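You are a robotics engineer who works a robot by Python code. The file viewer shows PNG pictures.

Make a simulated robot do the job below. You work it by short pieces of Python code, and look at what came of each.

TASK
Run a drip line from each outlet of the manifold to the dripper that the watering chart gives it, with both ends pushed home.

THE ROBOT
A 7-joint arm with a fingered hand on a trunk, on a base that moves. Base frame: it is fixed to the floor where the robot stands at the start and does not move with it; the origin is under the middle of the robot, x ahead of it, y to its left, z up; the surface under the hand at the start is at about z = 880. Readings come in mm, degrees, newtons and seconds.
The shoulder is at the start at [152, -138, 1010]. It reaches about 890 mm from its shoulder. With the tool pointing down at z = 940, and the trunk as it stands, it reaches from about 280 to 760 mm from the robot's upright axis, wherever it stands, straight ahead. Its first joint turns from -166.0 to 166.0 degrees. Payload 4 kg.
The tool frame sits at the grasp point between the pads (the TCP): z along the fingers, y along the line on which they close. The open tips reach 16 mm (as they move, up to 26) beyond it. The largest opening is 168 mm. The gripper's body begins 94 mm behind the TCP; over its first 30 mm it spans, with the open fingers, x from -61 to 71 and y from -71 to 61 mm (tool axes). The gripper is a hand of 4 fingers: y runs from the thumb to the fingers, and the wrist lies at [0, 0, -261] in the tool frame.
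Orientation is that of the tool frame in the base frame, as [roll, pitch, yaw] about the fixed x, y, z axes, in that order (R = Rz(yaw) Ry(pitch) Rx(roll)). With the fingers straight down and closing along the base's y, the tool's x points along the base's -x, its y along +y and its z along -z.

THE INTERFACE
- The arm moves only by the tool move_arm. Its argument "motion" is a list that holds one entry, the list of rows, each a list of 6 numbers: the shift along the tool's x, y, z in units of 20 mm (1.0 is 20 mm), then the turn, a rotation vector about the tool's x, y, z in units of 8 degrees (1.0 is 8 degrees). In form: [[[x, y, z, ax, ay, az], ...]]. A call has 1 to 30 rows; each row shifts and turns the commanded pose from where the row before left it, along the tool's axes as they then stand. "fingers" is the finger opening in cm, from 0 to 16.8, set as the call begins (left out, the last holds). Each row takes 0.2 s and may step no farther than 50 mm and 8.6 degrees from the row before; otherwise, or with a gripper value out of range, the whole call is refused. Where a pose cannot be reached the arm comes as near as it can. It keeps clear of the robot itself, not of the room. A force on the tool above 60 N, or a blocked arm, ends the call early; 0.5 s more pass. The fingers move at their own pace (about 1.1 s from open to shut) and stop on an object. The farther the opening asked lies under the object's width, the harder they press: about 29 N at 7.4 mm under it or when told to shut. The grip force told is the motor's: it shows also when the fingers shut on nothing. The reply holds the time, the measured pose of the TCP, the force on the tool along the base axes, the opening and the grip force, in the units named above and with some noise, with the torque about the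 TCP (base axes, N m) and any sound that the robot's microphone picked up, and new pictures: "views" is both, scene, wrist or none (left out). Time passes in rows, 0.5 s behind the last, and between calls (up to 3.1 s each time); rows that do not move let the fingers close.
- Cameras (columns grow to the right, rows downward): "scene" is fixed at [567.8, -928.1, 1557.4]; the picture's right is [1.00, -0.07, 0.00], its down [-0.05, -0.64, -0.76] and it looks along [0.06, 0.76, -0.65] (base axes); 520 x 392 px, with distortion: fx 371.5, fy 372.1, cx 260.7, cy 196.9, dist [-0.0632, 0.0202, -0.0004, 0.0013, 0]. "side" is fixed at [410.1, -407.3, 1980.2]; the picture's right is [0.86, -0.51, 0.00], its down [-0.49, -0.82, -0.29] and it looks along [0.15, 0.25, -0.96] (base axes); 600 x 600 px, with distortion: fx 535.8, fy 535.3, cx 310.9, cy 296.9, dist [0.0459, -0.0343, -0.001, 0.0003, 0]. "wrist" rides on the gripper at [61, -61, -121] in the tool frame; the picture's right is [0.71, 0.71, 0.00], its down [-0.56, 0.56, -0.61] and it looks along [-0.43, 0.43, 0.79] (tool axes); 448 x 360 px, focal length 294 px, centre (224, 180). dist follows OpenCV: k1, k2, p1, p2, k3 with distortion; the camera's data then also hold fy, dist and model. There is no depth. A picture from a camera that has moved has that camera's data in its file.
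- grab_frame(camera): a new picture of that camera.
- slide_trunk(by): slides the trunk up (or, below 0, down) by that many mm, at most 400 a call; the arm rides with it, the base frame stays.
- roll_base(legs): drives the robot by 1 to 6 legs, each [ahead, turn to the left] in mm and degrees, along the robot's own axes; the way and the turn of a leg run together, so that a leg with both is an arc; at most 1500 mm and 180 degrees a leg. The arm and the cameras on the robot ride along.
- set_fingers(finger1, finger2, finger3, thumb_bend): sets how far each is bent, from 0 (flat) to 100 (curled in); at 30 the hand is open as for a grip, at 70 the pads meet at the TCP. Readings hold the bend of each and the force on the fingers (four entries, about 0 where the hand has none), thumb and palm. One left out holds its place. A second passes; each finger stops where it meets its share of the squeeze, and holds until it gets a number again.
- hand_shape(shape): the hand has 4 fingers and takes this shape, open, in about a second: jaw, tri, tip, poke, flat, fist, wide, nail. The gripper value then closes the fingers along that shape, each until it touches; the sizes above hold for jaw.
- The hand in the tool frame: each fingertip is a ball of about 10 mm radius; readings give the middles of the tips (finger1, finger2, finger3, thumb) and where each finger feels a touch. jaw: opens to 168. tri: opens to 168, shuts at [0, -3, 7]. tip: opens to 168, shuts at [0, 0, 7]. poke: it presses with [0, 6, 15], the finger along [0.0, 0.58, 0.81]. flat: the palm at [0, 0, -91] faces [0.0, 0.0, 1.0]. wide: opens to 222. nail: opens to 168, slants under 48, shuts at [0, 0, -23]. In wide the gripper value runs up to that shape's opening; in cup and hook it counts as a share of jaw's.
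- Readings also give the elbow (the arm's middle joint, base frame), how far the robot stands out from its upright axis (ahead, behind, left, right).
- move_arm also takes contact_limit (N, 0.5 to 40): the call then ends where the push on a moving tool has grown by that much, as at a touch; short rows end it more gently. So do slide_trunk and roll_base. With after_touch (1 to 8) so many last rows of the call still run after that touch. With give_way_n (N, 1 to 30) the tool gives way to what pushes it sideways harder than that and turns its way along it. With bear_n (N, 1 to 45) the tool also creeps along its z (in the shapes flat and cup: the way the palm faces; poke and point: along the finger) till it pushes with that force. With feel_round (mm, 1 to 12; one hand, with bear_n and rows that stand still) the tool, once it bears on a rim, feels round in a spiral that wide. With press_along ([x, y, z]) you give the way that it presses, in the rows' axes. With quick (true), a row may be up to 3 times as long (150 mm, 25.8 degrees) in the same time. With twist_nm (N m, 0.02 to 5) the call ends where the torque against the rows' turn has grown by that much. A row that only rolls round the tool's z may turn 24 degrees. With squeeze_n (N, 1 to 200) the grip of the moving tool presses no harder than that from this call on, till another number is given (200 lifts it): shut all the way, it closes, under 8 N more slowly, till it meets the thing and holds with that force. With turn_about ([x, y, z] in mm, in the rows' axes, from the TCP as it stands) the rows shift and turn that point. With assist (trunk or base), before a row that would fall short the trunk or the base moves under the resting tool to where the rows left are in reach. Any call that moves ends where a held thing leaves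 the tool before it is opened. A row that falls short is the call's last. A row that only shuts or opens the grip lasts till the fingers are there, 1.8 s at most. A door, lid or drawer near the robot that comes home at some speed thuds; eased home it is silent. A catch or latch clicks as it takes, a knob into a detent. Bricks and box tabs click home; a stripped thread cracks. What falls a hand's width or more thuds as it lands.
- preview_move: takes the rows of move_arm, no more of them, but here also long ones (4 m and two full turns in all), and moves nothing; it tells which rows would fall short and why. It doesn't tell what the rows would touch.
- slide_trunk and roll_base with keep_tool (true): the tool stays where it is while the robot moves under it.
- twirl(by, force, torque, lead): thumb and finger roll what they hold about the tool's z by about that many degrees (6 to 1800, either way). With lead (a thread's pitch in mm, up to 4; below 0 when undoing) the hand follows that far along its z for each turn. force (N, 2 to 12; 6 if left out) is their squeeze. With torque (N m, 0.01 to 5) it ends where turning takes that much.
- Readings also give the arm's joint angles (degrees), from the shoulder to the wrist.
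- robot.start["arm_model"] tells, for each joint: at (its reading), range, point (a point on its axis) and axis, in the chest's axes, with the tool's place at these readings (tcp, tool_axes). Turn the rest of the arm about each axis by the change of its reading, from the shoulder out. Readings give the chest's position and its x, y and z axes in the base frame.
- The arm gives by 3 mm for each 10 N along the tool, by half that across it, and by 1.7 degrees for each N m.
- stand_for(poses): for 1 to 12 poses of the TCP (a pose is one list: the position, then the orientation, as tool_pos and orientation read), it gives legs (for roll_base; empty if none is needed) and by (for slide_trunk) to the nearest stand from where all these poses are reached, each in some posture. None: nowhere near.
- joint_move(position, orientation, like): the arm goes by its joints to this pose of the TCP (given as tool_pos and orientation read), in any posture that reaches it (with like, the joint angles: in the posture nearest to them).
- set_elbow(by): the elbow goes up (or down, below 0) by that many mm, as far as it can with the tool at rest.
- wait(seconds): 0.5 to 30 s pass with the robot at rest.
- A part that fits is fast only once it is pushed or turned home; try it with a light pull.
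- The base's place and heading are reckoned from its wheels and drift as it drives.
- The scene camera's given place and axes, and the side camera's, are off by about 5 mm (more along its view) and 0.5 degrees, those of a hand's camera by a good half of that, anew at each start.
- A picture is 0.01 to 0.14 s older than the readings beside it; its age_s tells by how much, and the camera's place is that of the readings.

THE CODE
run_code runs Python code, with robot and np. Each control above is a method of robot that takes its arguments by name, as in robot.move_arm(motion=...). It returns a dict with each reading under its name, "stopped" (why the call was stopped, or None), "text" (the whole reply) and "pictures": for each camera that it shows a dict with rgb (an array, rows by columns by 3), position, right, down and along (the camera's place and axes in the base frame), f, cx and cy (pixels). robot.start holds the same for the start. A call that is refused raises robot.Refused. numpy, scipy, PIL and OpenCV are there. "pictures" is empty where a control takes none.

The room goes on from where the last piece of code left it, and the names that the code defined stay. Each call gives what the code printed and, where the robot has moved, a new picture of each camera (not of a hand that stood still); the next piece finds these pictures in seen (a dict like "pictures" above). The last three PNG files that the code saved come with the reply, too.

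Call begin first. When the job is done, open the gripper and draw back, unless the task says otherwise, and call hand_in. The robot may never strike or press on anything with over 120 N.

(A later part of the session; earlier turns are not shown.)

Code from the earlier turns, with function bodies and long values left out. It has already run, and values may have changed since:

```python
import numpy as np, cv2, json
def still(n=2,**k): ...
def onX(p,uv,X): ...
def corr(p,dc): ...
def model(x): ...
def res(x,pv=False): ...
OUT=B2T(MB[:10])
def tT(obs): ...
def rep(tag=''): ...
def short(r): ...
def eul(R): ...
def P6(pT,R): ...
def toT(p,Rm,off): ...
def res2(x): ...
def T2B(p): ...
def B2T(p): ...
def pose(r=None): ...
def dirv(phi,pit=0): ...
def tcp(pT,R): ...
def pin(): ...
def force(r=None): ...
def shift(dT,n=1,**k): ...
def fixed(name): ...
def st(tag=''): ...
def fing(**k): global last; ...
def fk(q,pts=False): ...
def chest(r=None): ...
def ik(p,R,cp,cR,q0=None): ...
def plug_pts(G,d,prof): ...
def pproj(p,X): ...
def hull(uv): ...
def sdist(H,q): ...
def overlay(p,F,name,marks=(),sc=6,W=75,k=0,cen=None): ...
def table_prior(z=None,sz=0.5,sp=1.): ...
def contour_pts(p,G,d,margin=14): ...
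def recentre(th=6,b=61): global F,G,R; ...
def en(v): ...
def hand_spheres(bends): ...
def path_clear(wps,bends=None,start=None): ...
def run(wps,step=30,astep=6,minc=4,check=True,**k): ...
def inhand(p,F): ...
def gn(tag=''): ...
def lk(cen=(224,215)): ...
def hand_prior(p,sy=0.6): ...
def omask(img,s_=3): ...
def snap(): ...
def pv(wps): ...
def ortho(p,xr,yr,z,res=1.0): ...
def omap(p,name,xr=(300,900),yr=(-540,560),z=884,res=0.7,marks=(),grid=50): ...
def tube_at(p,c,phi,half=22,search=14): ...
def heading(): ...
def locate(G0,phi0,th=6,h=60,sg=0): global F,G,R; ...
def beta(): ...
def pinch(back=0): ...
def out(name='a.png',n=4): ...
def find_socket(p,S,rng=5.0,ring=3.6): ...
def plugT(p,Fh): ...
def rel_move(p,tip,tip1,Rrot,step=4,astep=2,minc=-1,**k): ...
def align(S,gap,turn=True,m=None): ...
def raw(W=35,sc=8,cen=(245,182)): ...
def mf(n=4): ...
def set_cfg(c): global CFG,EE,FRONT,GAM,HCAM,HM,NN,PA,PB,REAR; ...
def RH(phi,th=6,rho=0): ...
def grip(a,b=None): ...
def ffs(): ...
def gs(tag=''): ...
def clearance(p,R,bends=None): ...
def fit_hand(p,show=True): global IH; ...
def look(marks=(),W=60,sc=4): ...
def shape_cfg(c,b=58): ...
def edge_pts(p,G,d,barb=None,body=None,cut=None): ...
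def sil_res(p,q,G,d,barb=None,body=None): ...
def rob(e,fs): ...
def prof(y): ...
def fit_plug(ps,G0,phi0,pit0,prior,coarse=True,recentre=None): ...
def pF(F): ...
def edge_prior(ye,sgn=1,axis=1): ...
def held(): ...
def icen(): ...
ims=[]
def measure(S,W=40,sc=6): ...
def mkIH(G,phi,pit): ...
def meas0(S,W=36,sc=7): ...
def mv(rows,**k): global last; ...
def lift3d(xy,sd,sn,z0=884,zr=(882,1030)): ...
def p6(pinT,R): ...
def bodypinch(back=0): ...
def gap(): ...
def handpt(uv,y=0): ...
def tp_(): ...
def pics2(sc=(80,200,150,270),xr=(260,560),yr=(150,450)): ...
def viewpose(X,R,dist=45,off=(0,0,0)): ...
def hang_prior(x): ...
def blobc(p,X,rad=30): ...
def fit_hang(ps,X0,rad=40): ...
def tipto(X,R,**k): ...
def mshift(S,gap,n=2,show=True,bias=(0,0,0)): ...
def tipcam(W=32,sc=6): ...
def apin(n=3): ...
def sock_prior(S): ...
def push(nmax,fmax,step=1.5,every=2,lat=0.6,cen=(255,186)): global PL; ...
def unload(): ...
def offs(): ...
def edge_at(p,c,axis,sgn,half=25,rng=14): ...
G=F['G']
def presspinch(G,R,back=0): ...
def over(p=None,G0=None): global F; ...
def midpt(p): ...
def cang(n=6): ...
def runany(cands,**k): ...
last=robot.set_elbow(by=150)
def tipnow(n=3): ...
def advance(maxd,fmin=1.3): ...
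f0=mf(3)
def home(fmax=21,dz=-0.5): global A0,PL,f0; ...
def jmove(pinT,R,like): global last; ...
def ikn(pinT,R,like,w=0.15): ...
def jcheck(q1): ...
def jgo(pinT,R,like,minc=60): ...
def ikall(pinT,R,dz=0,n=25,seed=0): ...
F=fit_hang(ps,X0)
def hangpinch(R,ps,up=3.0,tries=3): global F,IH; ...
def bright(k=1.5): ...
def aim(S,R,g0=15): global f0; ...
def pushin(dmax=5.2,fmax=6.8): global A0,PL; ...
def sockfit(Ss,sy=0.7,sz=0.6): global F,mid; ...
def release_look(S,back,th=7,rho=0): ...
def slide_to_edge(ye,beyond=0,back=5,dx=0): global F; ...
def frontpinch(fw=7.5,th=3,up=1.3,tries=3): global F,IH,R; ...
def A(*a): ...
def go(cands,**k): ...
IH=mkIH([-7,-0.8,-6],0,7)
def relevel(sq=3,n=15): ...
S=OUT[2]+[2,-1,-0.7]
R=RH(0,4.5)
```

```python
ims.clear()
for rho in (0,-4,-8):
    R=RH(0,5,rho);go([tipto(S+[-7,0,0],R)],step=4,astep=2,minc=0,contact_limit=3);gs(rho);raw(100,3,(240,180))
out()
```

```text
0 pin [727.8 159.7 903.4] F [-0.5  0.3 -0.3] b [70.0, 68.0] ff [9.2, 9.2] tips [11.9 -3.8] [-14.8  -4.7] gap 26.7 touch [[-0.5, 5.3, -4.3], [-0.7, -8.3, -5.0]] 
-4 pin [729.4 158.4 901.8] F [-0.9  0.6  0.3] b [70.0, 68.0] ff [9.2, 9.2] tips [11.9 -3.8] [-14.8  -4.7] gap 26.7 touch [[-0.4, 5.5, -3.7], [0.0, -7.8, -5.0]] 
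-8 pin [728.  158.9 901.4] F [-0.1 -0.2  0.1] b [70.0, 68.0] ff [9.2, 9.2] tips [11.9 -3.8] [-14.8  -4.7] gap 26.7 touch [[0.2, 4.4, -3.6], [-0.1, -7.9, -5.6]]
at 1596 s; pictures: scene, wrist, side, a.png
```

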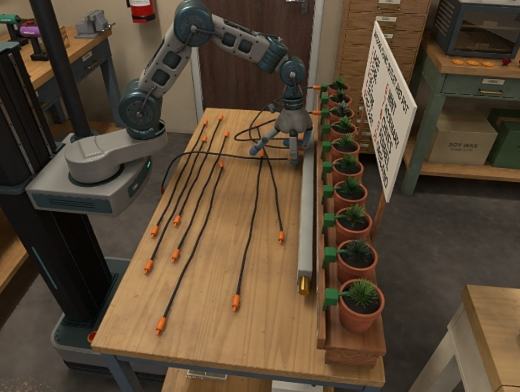

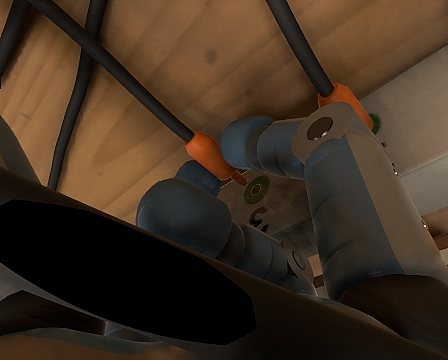

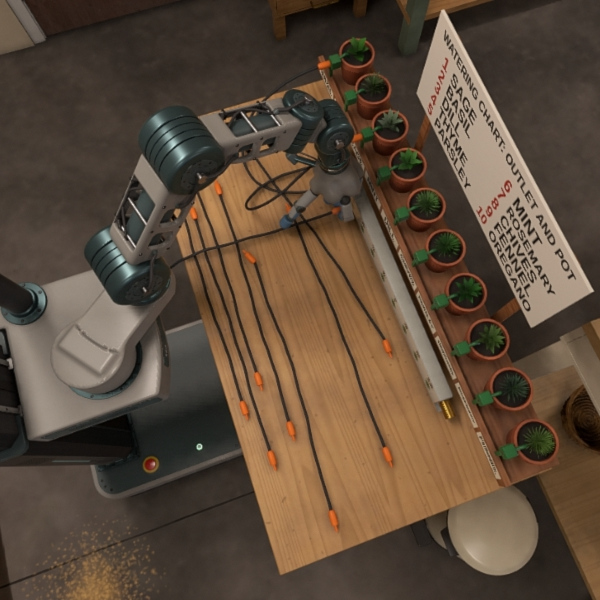

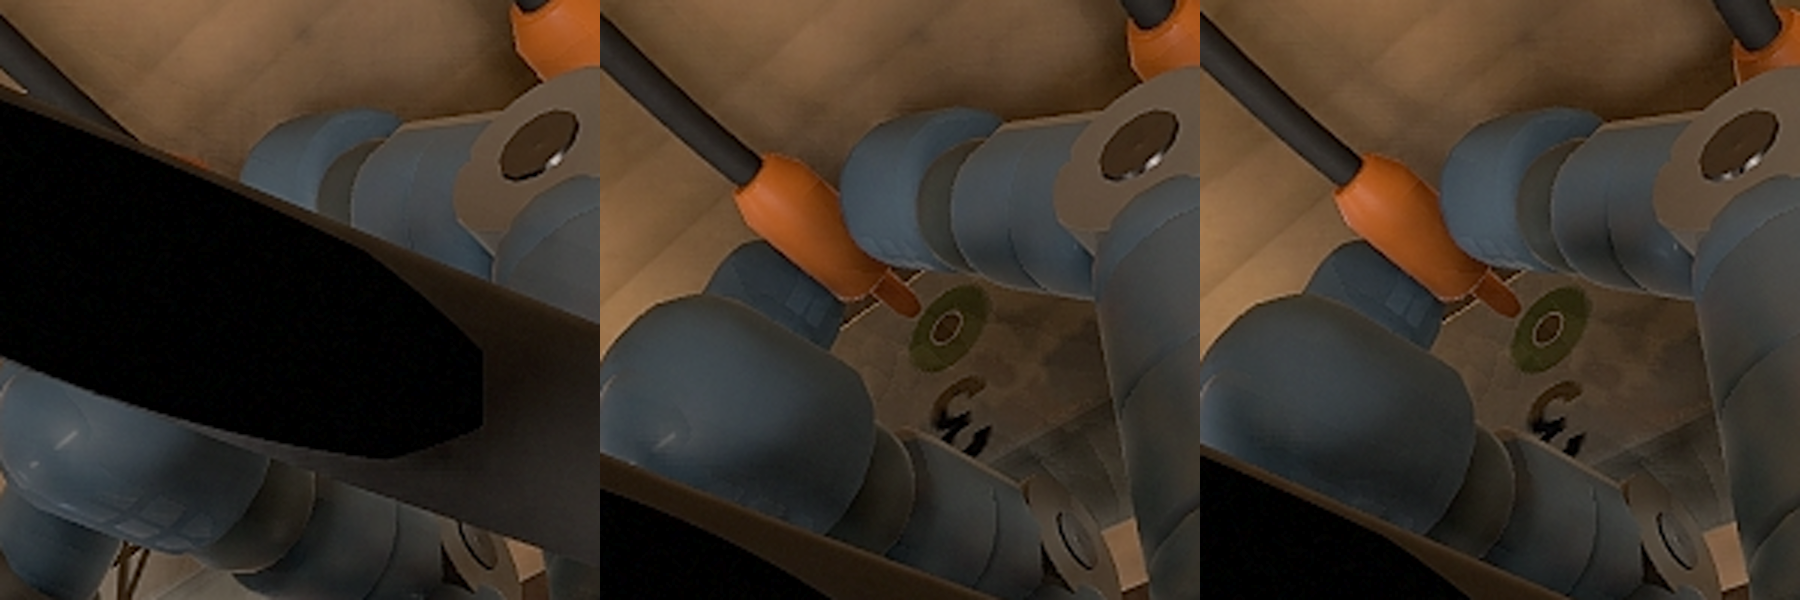

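```python
def aim2(S):
    global f0
    e=mshift(S,6);e=mshift(S,3.5)
    f0=mf(3);ok,f=advance(10);t=tipnow();print('touch',ok,f,'tip-S',t-S);tipcam()
    return ok,t[0]-S[0]
ims.clear();look();ok,dx=aim2(S);bright();out()
```

```text
hand: tip [20.2 -1.4 -4.8] yaw 0.2 pit 0.6 above tips -0.7 rms 0.27 n 87
   tip-socket [-8.2 -0.5  1. ] yaw 1.1 pit 5.7 S-model [ 0.   0.5 -0.3] score 24
   tip-socket [-5.2  0.1 -0.6] yaw 1.0 pit 5.8 S-model [0.  1.4 0. ] score 23
touch True [-2.1 -1.1 -1.4] tip-S [3.6 1.1 0.9]
at 1613 s; pictures: scene, wrist, side, a.png
```

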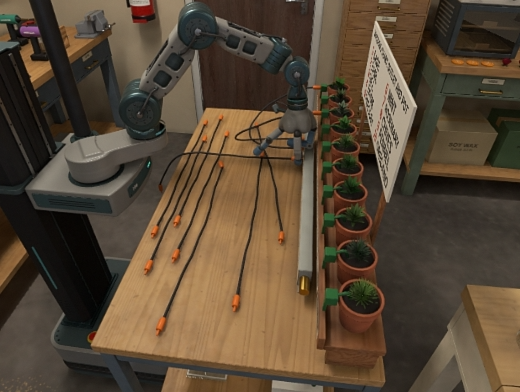

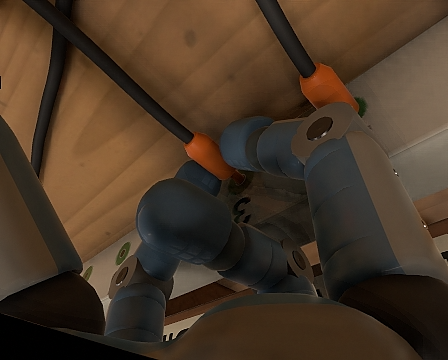

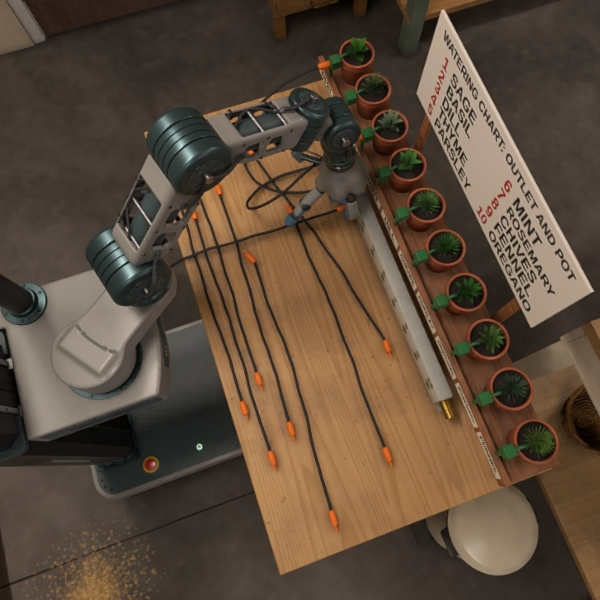

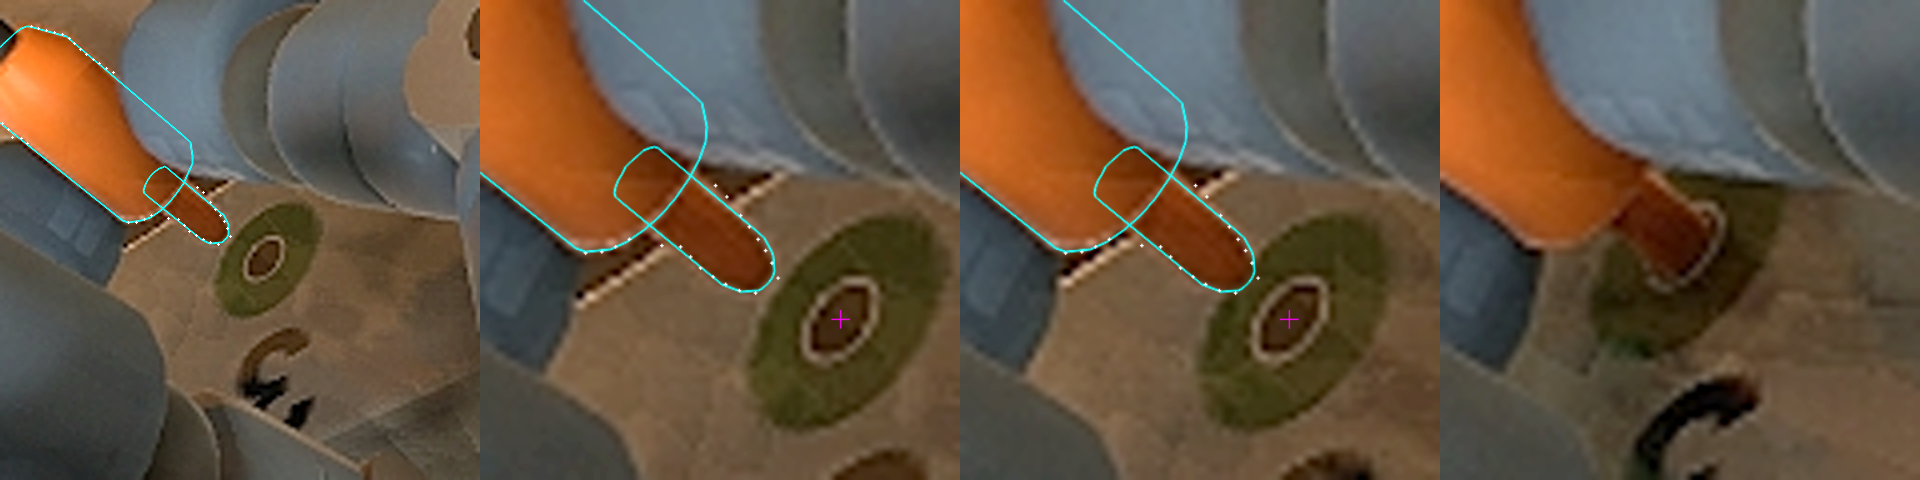

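```python
ims.clear();pushin();release_look(S,18,th=7,rho=-10);bright();out()
```

```text
in [ 1.5 -0.2 -1.6] F [-3.8 -1.4 -1. ] 26.7
  in [2.7 0.4 0.4] F [-3.4 -1.7 -1.4] 26.7
  in [3.1 0.2 0.4] F [-4.2 -1.2 -1.4] 26.7
  in [ 5.3 -0.9  0.5] F [-6.3 -0.3 -1.3] 26.7
G [736.1 159.2 905.7] phi -0.1 pit -0.3 rms 0.25 n 107
G-mid [8.5 0.4 3.7]
at 1627 s; pictures: scene, wrist, side, a.png
```

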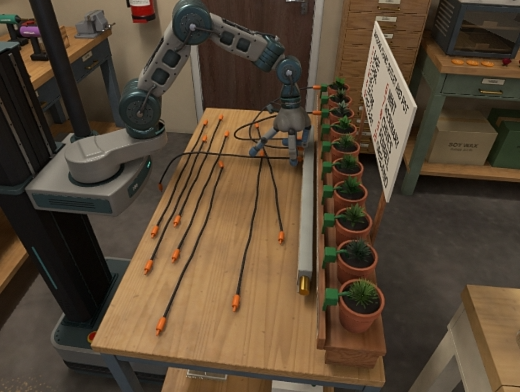

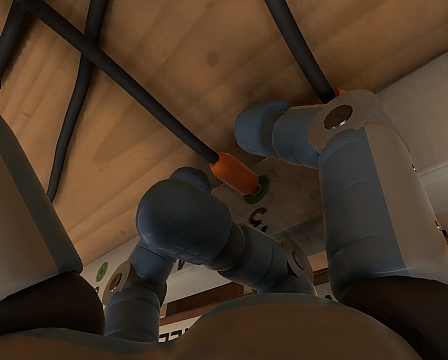

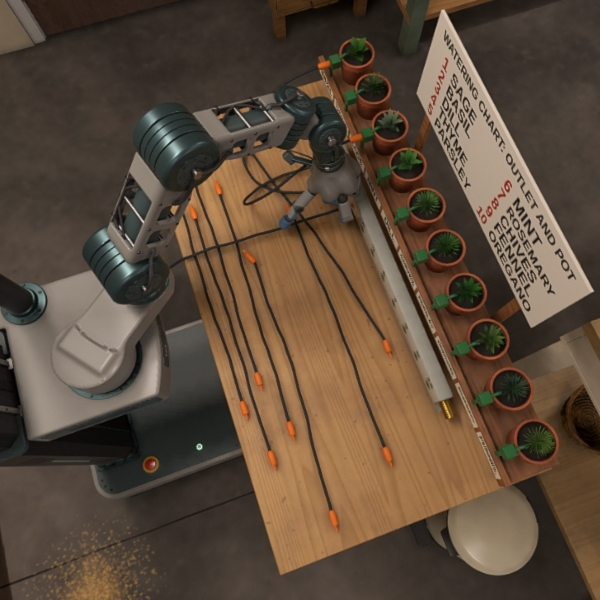

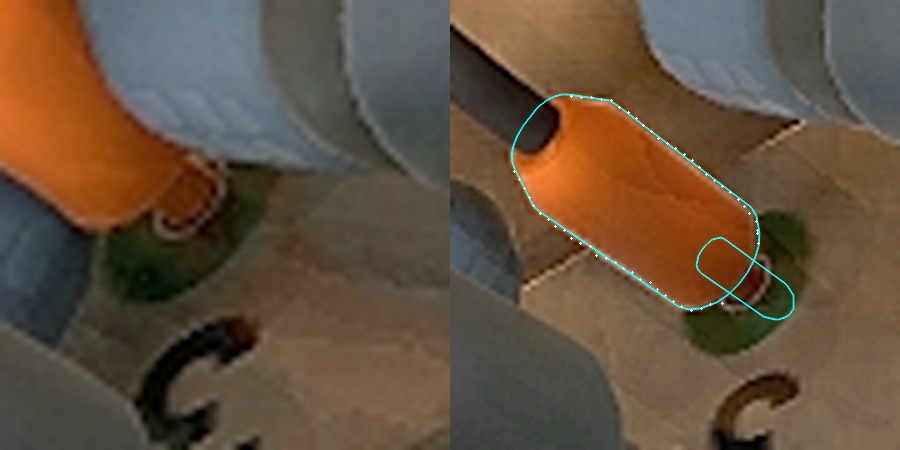

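```python
ims.clear();ok=home();raw(40,5,(255,186));bright();out()
```

```text
T pin [717.5 160.  906.1] F [-0.1 -0.1 -0.4] b [69.0, 69.0] ff [0.2, 0.4] tips [11.2 -5.9] [-11.2  -6. ] gap 22.4 touch None 
   0 [-0.1 -1.1 -1.6] F [-3.8 -0.2  0.2] 22.4
   1 [0.4 1.2 0.7] F [-5.7 -0.4  0.4] 22.4
   2 [0.9 0.8 0.2] F [-8.3 -0.   0.4] 22.4
   3 [ 1.5 -0.1 -0.1] F [-10.8  -0.3   0.4] 19.9
   >> heard: snap
   4 [ 4.6 -1.  -1.4] F [-9.2 -0.4  0.2] 19.9
   5 [6.1 0.2 1.1] F [-9.9 -0.3  0.3] 19.9
   6 [ 7.4  0.7 -0.7] F [-12.4  -0.9   0.4] 22.1
   7 [6.9 0.9 1.1] F [-16.8  -1.    0.7] 22.6
STOPPED: stopped in row 2: the held thing left the tool; the commanded pose is now the measured one
unloaded [-0.6  0.2 -0.3]
SNAPPED
at 1656 s; pictures: scene, wrist, side, a.png
```

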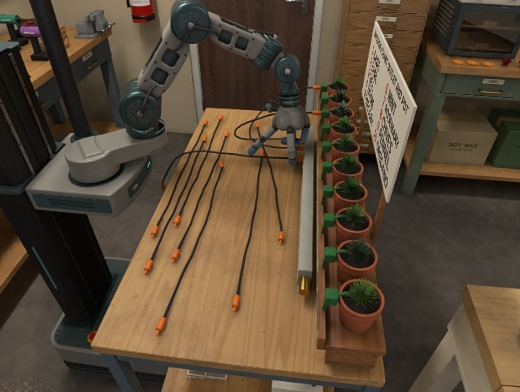

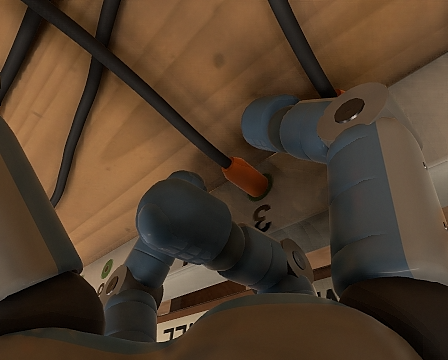

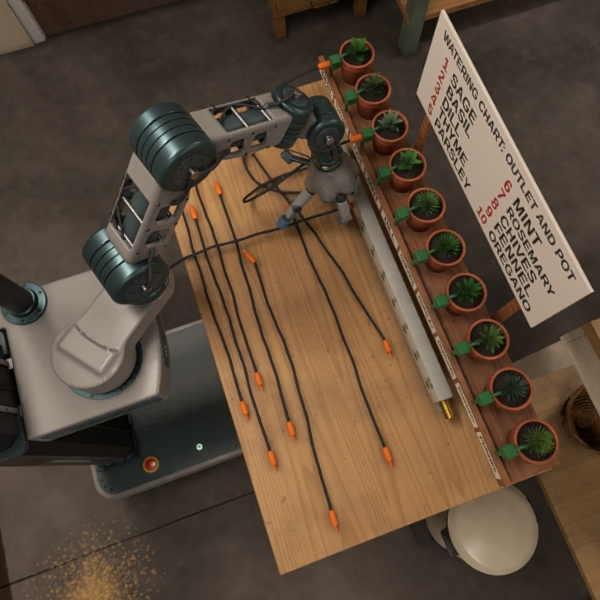

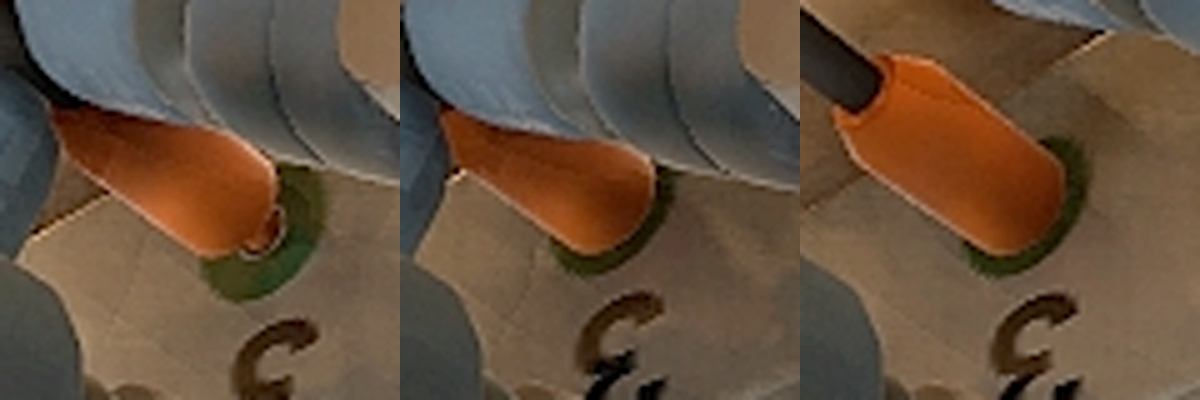

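```python
def hook_at(S,dx=-52,z=892.5,th=5):
    grip(62);R=RH(0,th)
    go([(A(S[0]+dx,S[1],903),R),(A(S[0]+dx,S[1],z),R)],step=5,astep=3,minc=-10,contact_limit=2)
    grip(68);grip(72);gs('hook');shift([-5,0,12],n=4,contact_limit=3);gs('up');raw(80,3,(215,160))
ims.clear();hook_at(OUT[2]+[2,0,0]);out()
wp=[(A(600,135,915),RH(0,3)),(A(480,150,918),RH(-10,0)),(A(400,230,918),RH(-30,0)),(A(350,320,915),RH(-35,0)),(A(345,420,912),RH(-40,0))]
print(pv(wp))
```

```text
hook pin [704.5 160.  893.1] F [ 0.1 -0.1  0.2] b [71.0, 70.0] ff [0.1, 0.0] tips [ 8.2 -4.4] [-9.2 -6. ] gap 17.5 touch None 
up pin [701.4 159.4 899.7] F [-0.9  0.5 -1.4] b [71.0, 70.0] ff [0.1, 0.0] tips [ 8.2 -4.4] [-9.2 -6. ] gap 17.5 touch None 
('every row is in reach', (19.6, 'f2', 'manifold'))
at 1662 s; pictures: scene, wrist, side, a.png
```

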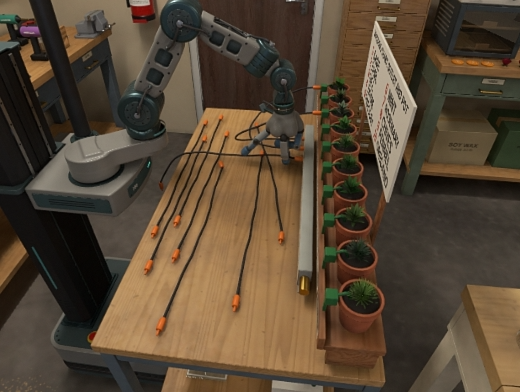

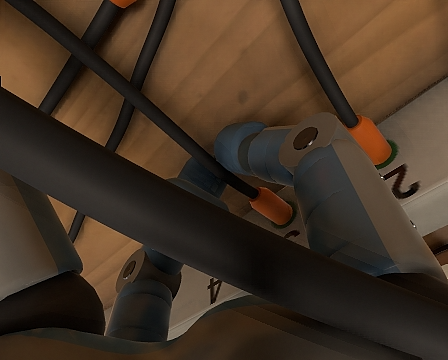

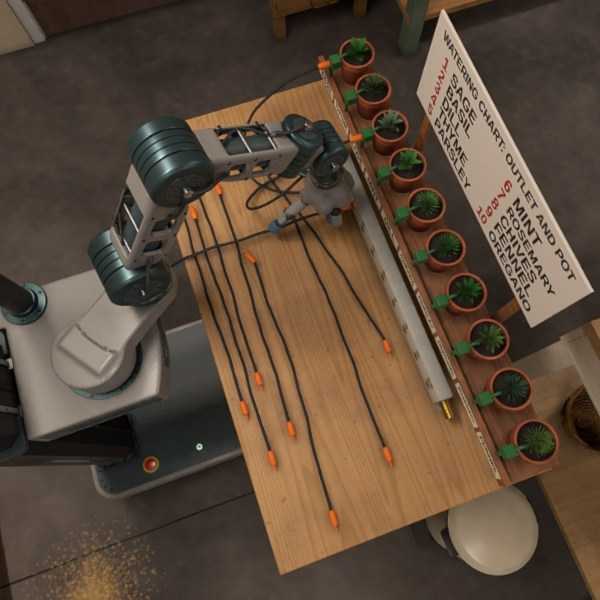

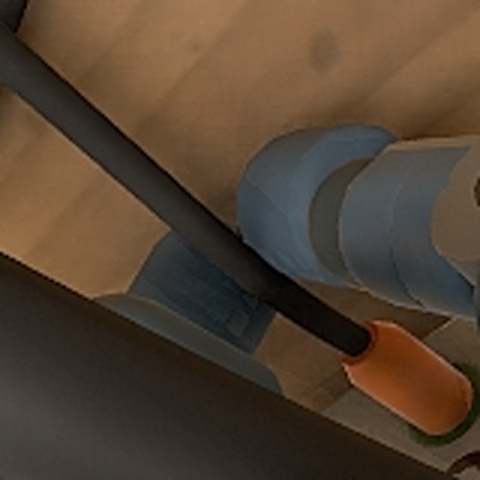

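```python
ims.clear()
go([(A(660,148,901),RH(0,4)),(A(600,135,912),RH(0,3)),(A(480,150,918),RH(-10,0))],step=12,contact_limit=3);gs();raw(100,3,(215,160))
go([(A(400,230,918),RH(-30,0)),(A(350,320,915),RH(-35,0))],step=12,contact_limit=3);gs();st();raw(100,3,(215,160));out()
```

```text
STOP pin [700.8 159.  899.9] F [-1.6 -0.2 -0.5] bend [71.0, 100.0, 71.0, 0.0] ff [0.1, 0.0, 0.1, 0.1, 0.0, 0.0] j [-36, 27, 24, 104, 1, 47, 8] chest 1090.1 stopped in row 1: the force on the tool changed by as much as was asked; the commanded pose now lies on the row's line, as far along as the tool got 
Traceback (most recent call last):
  File "code201", line 2, in <module>
    go([(A(660,148,901),RH(0,4)),(A(600,135,912),RH(0,3)),(A(480,150,918),RH(-10,0))],step=12,contact_limit=3);gs();raw(100,3,(215,160))
    ~~^^^^^^^^^^^^^^^^^^^^^^^^^^^^^^^^^^^^^^^^^^^^^^^^^^^^^^^^^^^^^^^^^^^^^^^^^^^^^^^^^^^^^^^^^^^^^^^^^^^^^^^^
  File "code192", line 4, in go
    if r['stopped'] and 'left the' not in r['stopped']: st('STOP');raise RuntimeError('stopped: '+r['stopped'][:150])
                                                                   ^^^^^^^^^^^^^^^^^^^^^^^^^^^^^^^^^^^^^^^^^^^^^^^^^^
RuntimeError: stopped: stopped in row 1: the force on the tool changed by as much as was asked; the commanded pose now lies on the row's line, as far along as the tool got
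at 1663 s; pictures: scene, wrist, side
```

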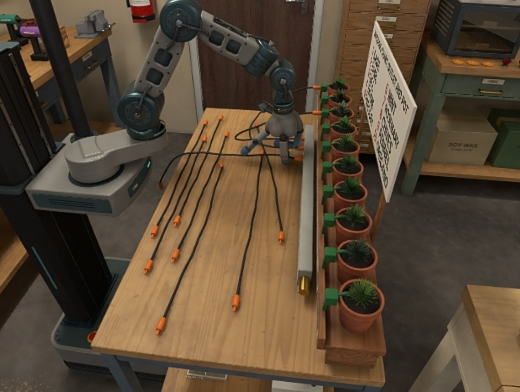

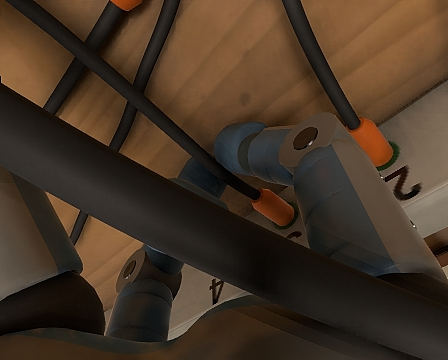

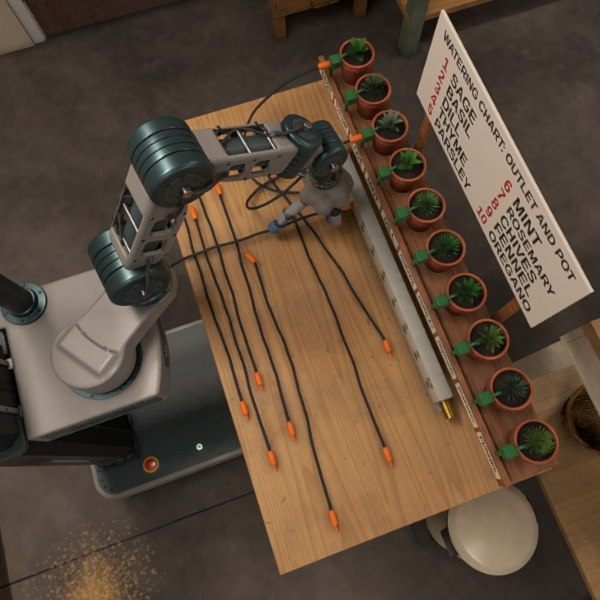

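```python
print(mf(6));gs()
for i in range(4):
    shift([-5,-0.5,0],n=2,contact_limit=4);print(last['stopped'],pin(),mf(4),ffs())
ims.clear();raw(100,3,(215,160));out()
```

```text
[-2.1 -0.  -0.2]
 pin [701.1 159.1 899.8] F [-2.1 -0.  -0.2] b [71.0, 71.0] ff [0.0, 0.0] tips [ 8.2 -4.4] [-9.2 -6. ] gap 17.5 touch None 
None [695.5 158.1 898.9] [ 1.8 -0.1 -0.9] [0.0, 0.1]
None [689.4 158.6 899.2] [ 0.5  0.2 -0.7] [0.0, 0.0]
None [684.8 158.1 898.5] [ 1.4  0.2 -0.7] [0.0, 0.1]
None [681.1 158.  899.1] [ 1.1 -0.1 -0.3] [0.1, 0.0]
at 1672 s; pictures: scene, wrist, side, a.png
```

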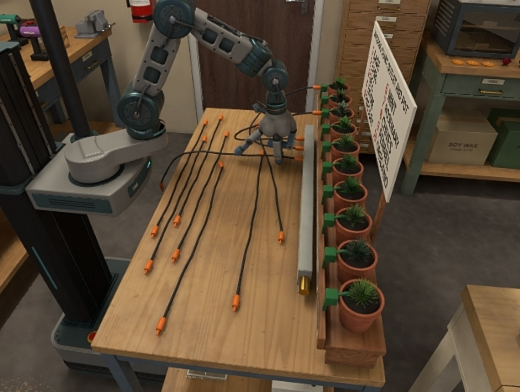

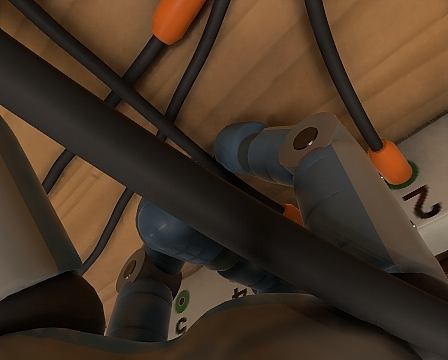

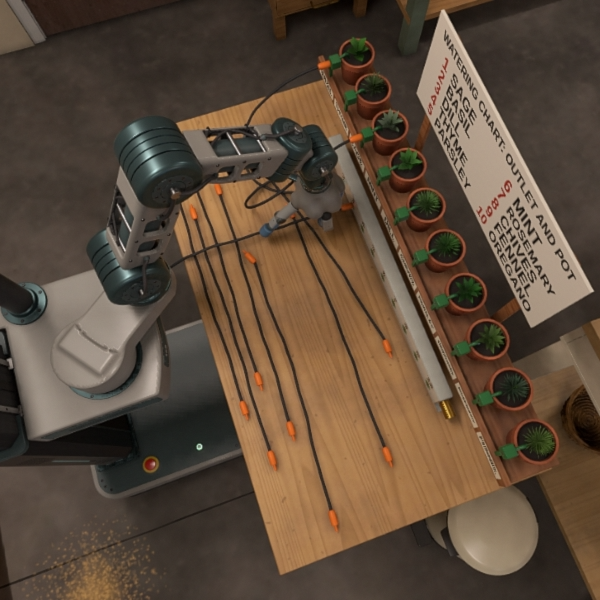

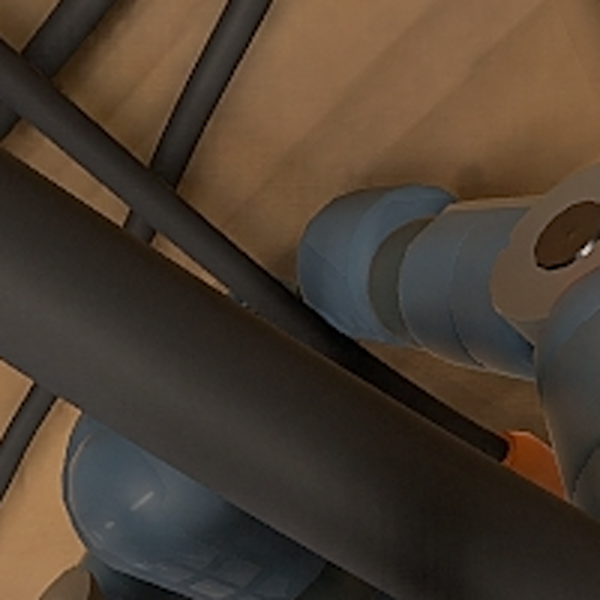

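```python
ims.clear()
go([(A(640,148,901),RH(0,4)),(A(600,135,910),RH(0,3)),(A(480,150,918),RH(-10,0))],step=12,contact_limit=3);gs();raw(100,3,(215,160))
go([(A(400,230,918),RH(-30,0)),(A(350,320,915),RH(-35,0))],step=12,contact_limit=3);gs();st();raw(100,3,(215,160));out()
```

```text
STOPPED: stopped in row 8: the held thing left the tool; the commanded pose is now the measured one
 pin [606.6 136.9 908.6] F [0.8 0.2 0. ] b [71.0, 71.0] ff [0.1, 0.0] tips [ 8.2 -4.4] [-9.4 -4.7] gap 17.6 touch None 
 pin [350.6 322.5 914. ] F [ 1.4 -0.1 -0.4] b [71.0, 71.0] ff [0.0, 0.0] tips [ 8.2 -4.4] [-9.4 -4.7] gap 17.6 touch None 
 pin [350.6 322.5 914. ] F [ 1.4 -0.1 -0.4] bend [71.0, 100.0, 71.0, 0.0] ff [0.0, 0.0, 0.0, 0.0, 0.0, 0.1] j [-96, 59, -2, 135, 0, 47, 73] chest 1090.1
at 1690 s; pictures: scene, wrist, side, a.png
```

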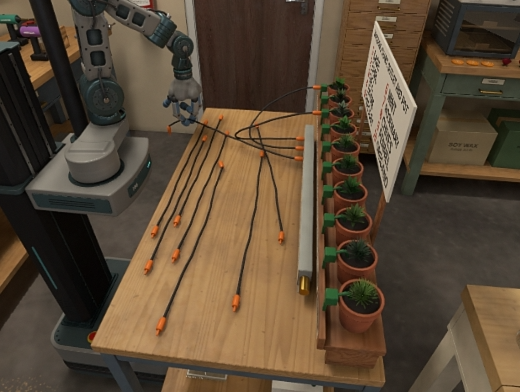

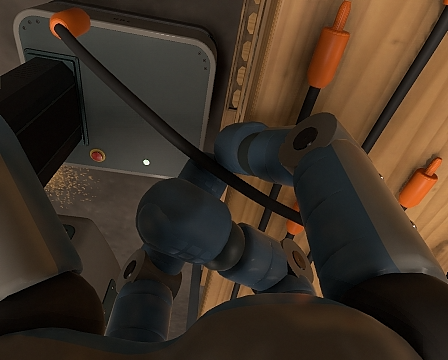

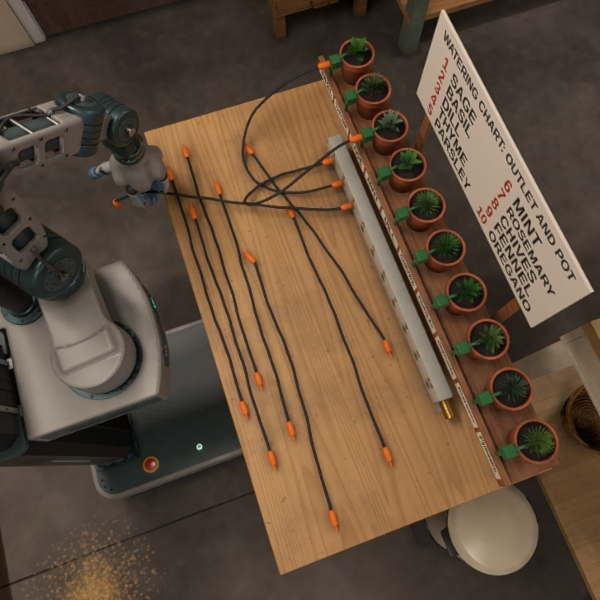

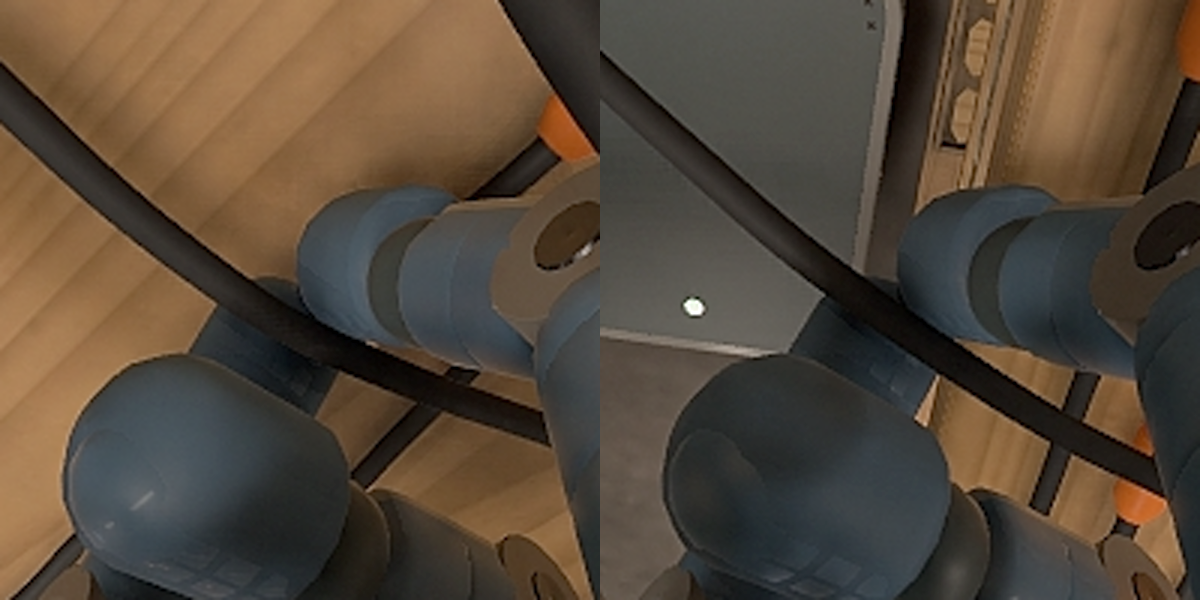

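```python
def gow(wps,**k):
    "waypoint by waypoint, resuming after spurious 'left the tool' stops"
    for w in wps:
        for i in range(5):
            r=go([w],**k)
            if not r['stopped']: break
    return r
ims.clear()
gow([(A(340,420,912),RH(-40,0)),(A(338,425,893),RH(-40,0))],step=12,contact_limit=3,minc=-10);gs();raw(150,2,(224,180))
grip(66);grip(60);raw(150,2,(224,180));gow([(A(338,425,980),RH(-40,0))],step=12,contact_limit=3,minc=-10);raw(150,2,(224,180));out()
```

```text
pin [338.1 426.4 892.4] F [ 0.1  0.2 -0.3] b [71.0, 71.0] ff [0.1, 0.0] tips [ 8.2 -4.4] [-9.4 -4.7] gap 17.6 touch None
at 1704 s; pictures: scene, wrist, side, a.png
```

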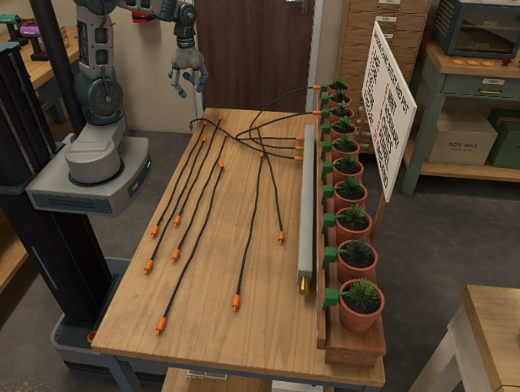

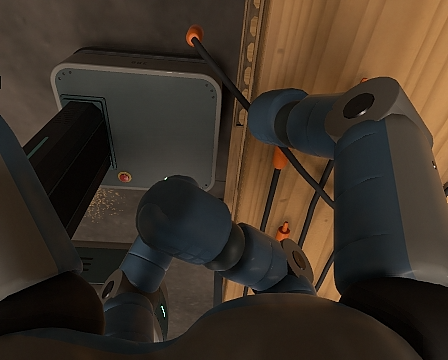

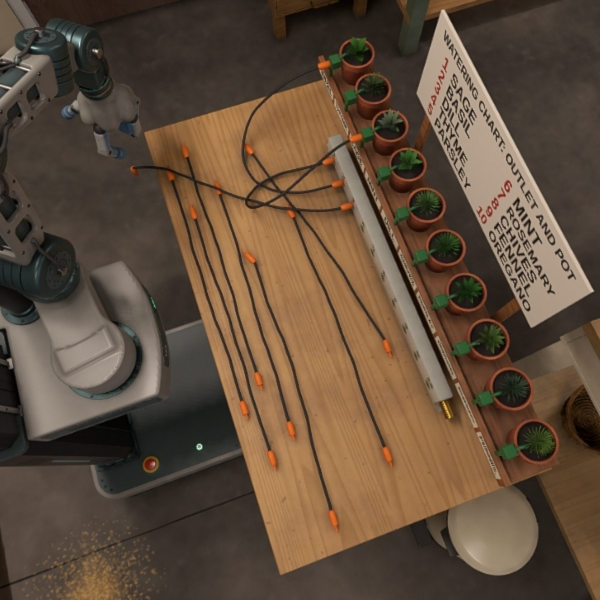

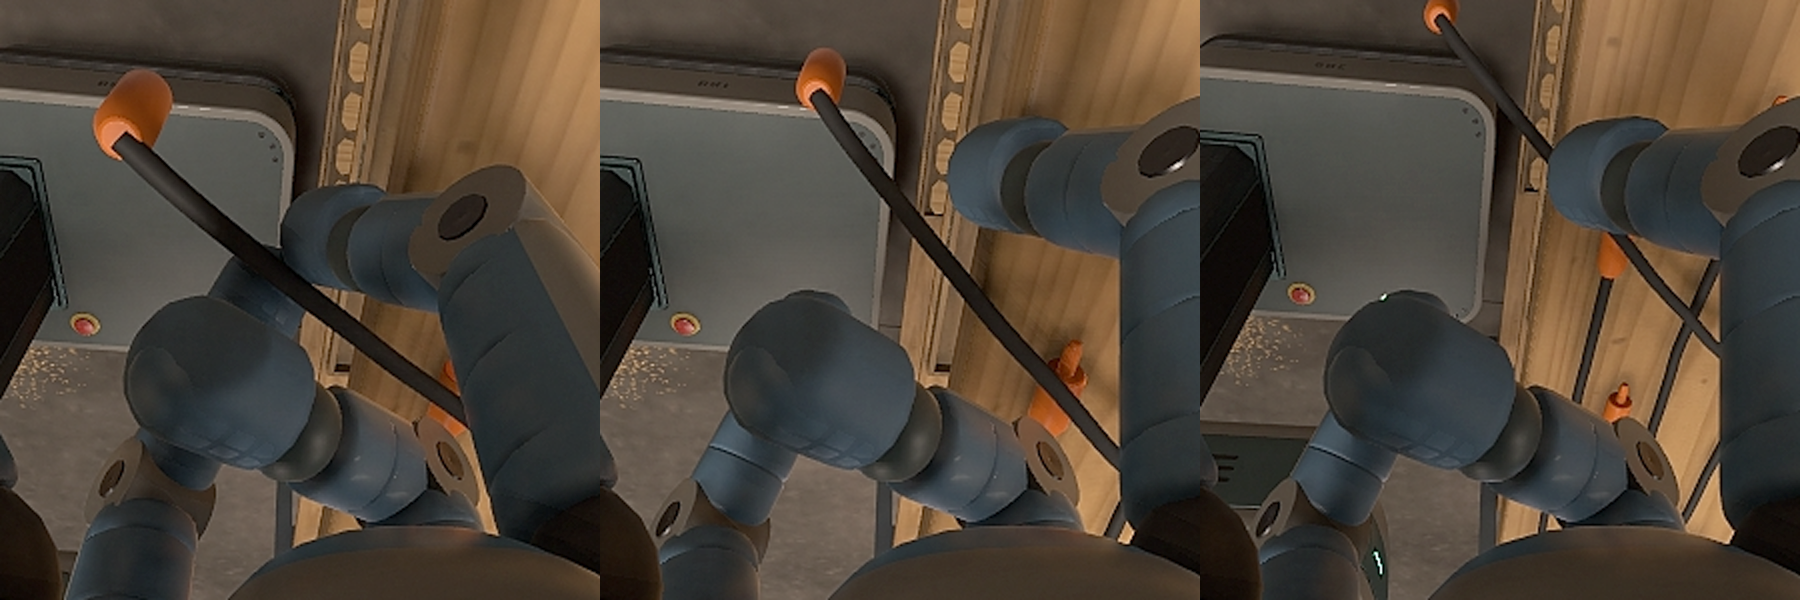

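```python
go([(A(400,400,1100),RH(-40,5)),(A(520,100,1100),RH(-50,5)),(A(600,-250,1020),RH(-80,3)),(A(622,-362,990),RH(-90,0))],step=40);st()
omap(fixed('side'),'b.png')
ims.clear();locate((627,-362),-90,th=0,h=55);st();out()
```

```text
 pin [ 622.1 -364.3  988.7] F [-0.2 -0.7 -0.4] bend [60.0, 100.0, 60.0, 0.0] ff [0.1, 0.1, 0.0, 0.0, 0.0, 0.0] j [10, 39, 30, 76, -1, 75, 42] chest 1090.3  
G [ 631.  -361.   885.1] phi -90.1 pit -0.8 rms 0.21 n 110
G [ 630.9 -361.5  886.3] phi -90.7 pit -0.7 rms 0.19 n 113
 pin [ 631.6 -358.9  909.2] F [-0.1  0.4  0.1] bend [64.0, 100.0, 64.0, 0.0] ff [0.0, 0.0, 0.0, 0.1, 0.1, 0.0] j [5, 43, 37, 81, 0, 62, 41] chest 1091.7
at 1713 s; pictures: scene, wrist, side, b.png, a.png
```

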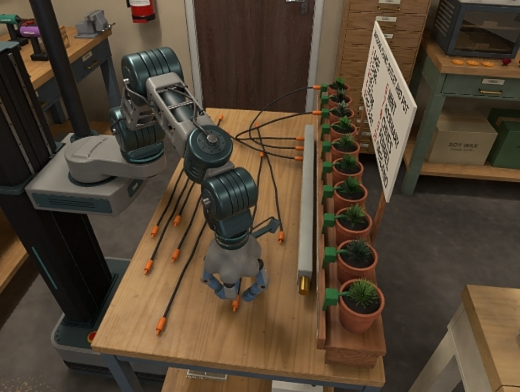

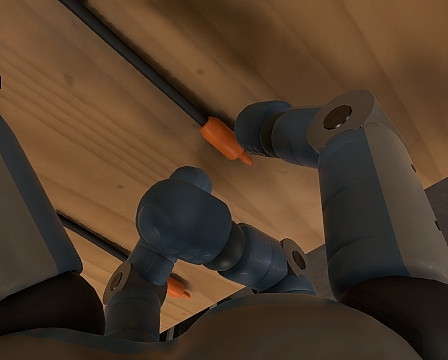

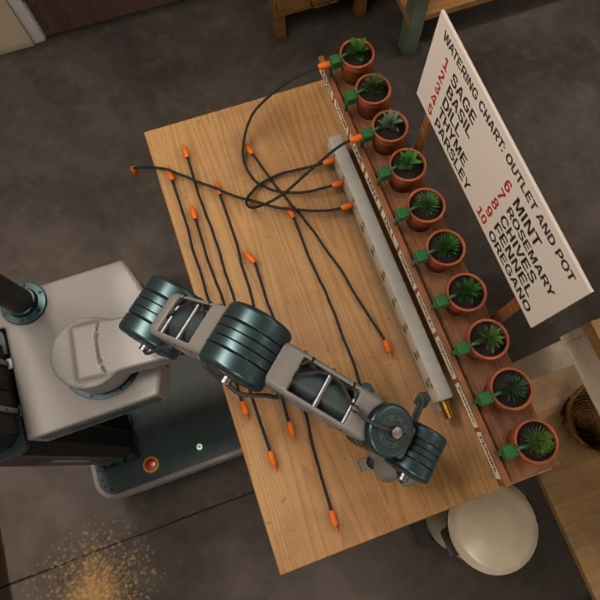

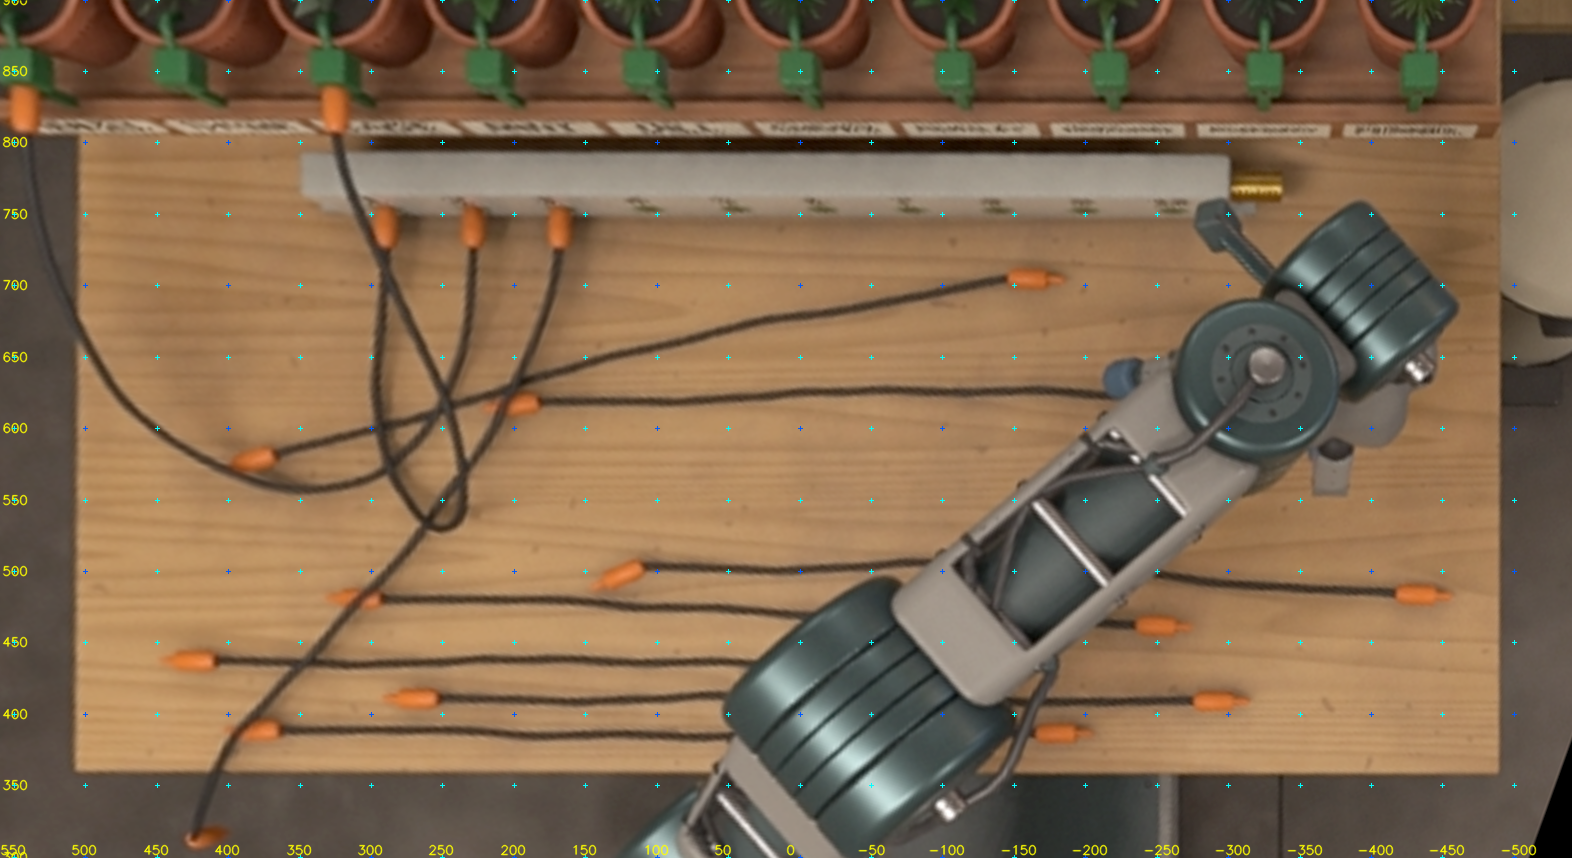

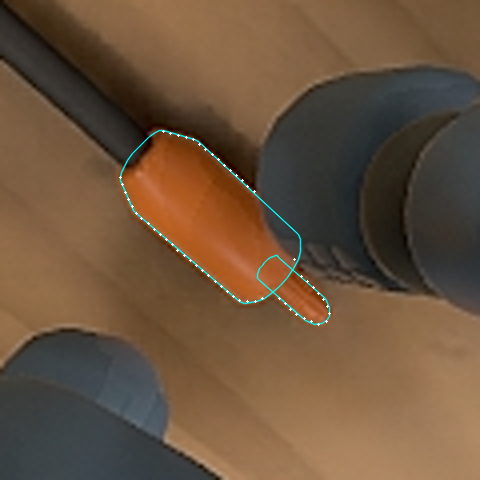

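```python
def slide_to_edge(ye,beyond=1.5,back=5,dx=0,lead=25):
    global F
    presspinch(G,R,back)
    dy=ye-beyond-G[1];tot=A(dx,dy+lead,0);n=int(np.ceil(np.linalg.norm(tot)/120));G1=G.copy()
    for i in range(n):
        a=pin();shift(tot/n,n=int(max(3,np.linalg.norm(tot/n)/7)));gs('slid');G1=G1+(pin()-a)*[1,1,0]
        p=over(G0=G1);G1=F['G'].copy()
        if F['rms']>0.6 or abs((G1-midpt(p))[1])>10 or min(ffs())<2: raise RuntimeError('lost the plug?')
    e=edge_at(p,[F['G'][0]+35,ye],1,-1,half=12);print('edge',e)
    shift([0,ye-beyond-F['G'][1],0],n=6)
    p=over(G0=np.array([F['G'][0],ye-beyond,F['G'][2]]))
    grip(65);over()
ims.clear();slide_to_edge(-494.7);out()
```

```text
held pin [ 630.8 -356.   891.1] F [ 0.5 -0.   1.4] b [68.0, 68.0] ff [4.5, 3.8] tips [13.1 -7.3] [-14.1  -7.2] gap 27.2 touch [[0.4, 6.9, -11.3], [-0.4, -6.6, -9.0]] 
slid pin [ 631.3 -465.8  892.8] F [-0.1 -0.4 -0.7] b [67.0, 68.0] ff [3.5, 3.3] tips [14.2 -8. ] [-13.2  -7.5] gap 27.4 touch [[-0.5, 6.0, -10.3], [0.6, -5.8, -10.8]] 
G [ 631.4 -469.6  886.9] phi -90.2 pit 0.6 rms 0.23 n 79
edge None
G [ 631.6 -496.9  886.9] phi -90.1 pit 1.1 rms 0.20 n 78
G [ 631.7 -496.8  887.2] phi -90.1 pit 0.6 rms 0.19 n 131
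at 1728 s; pictures: scene, wrist, side, a.png
```

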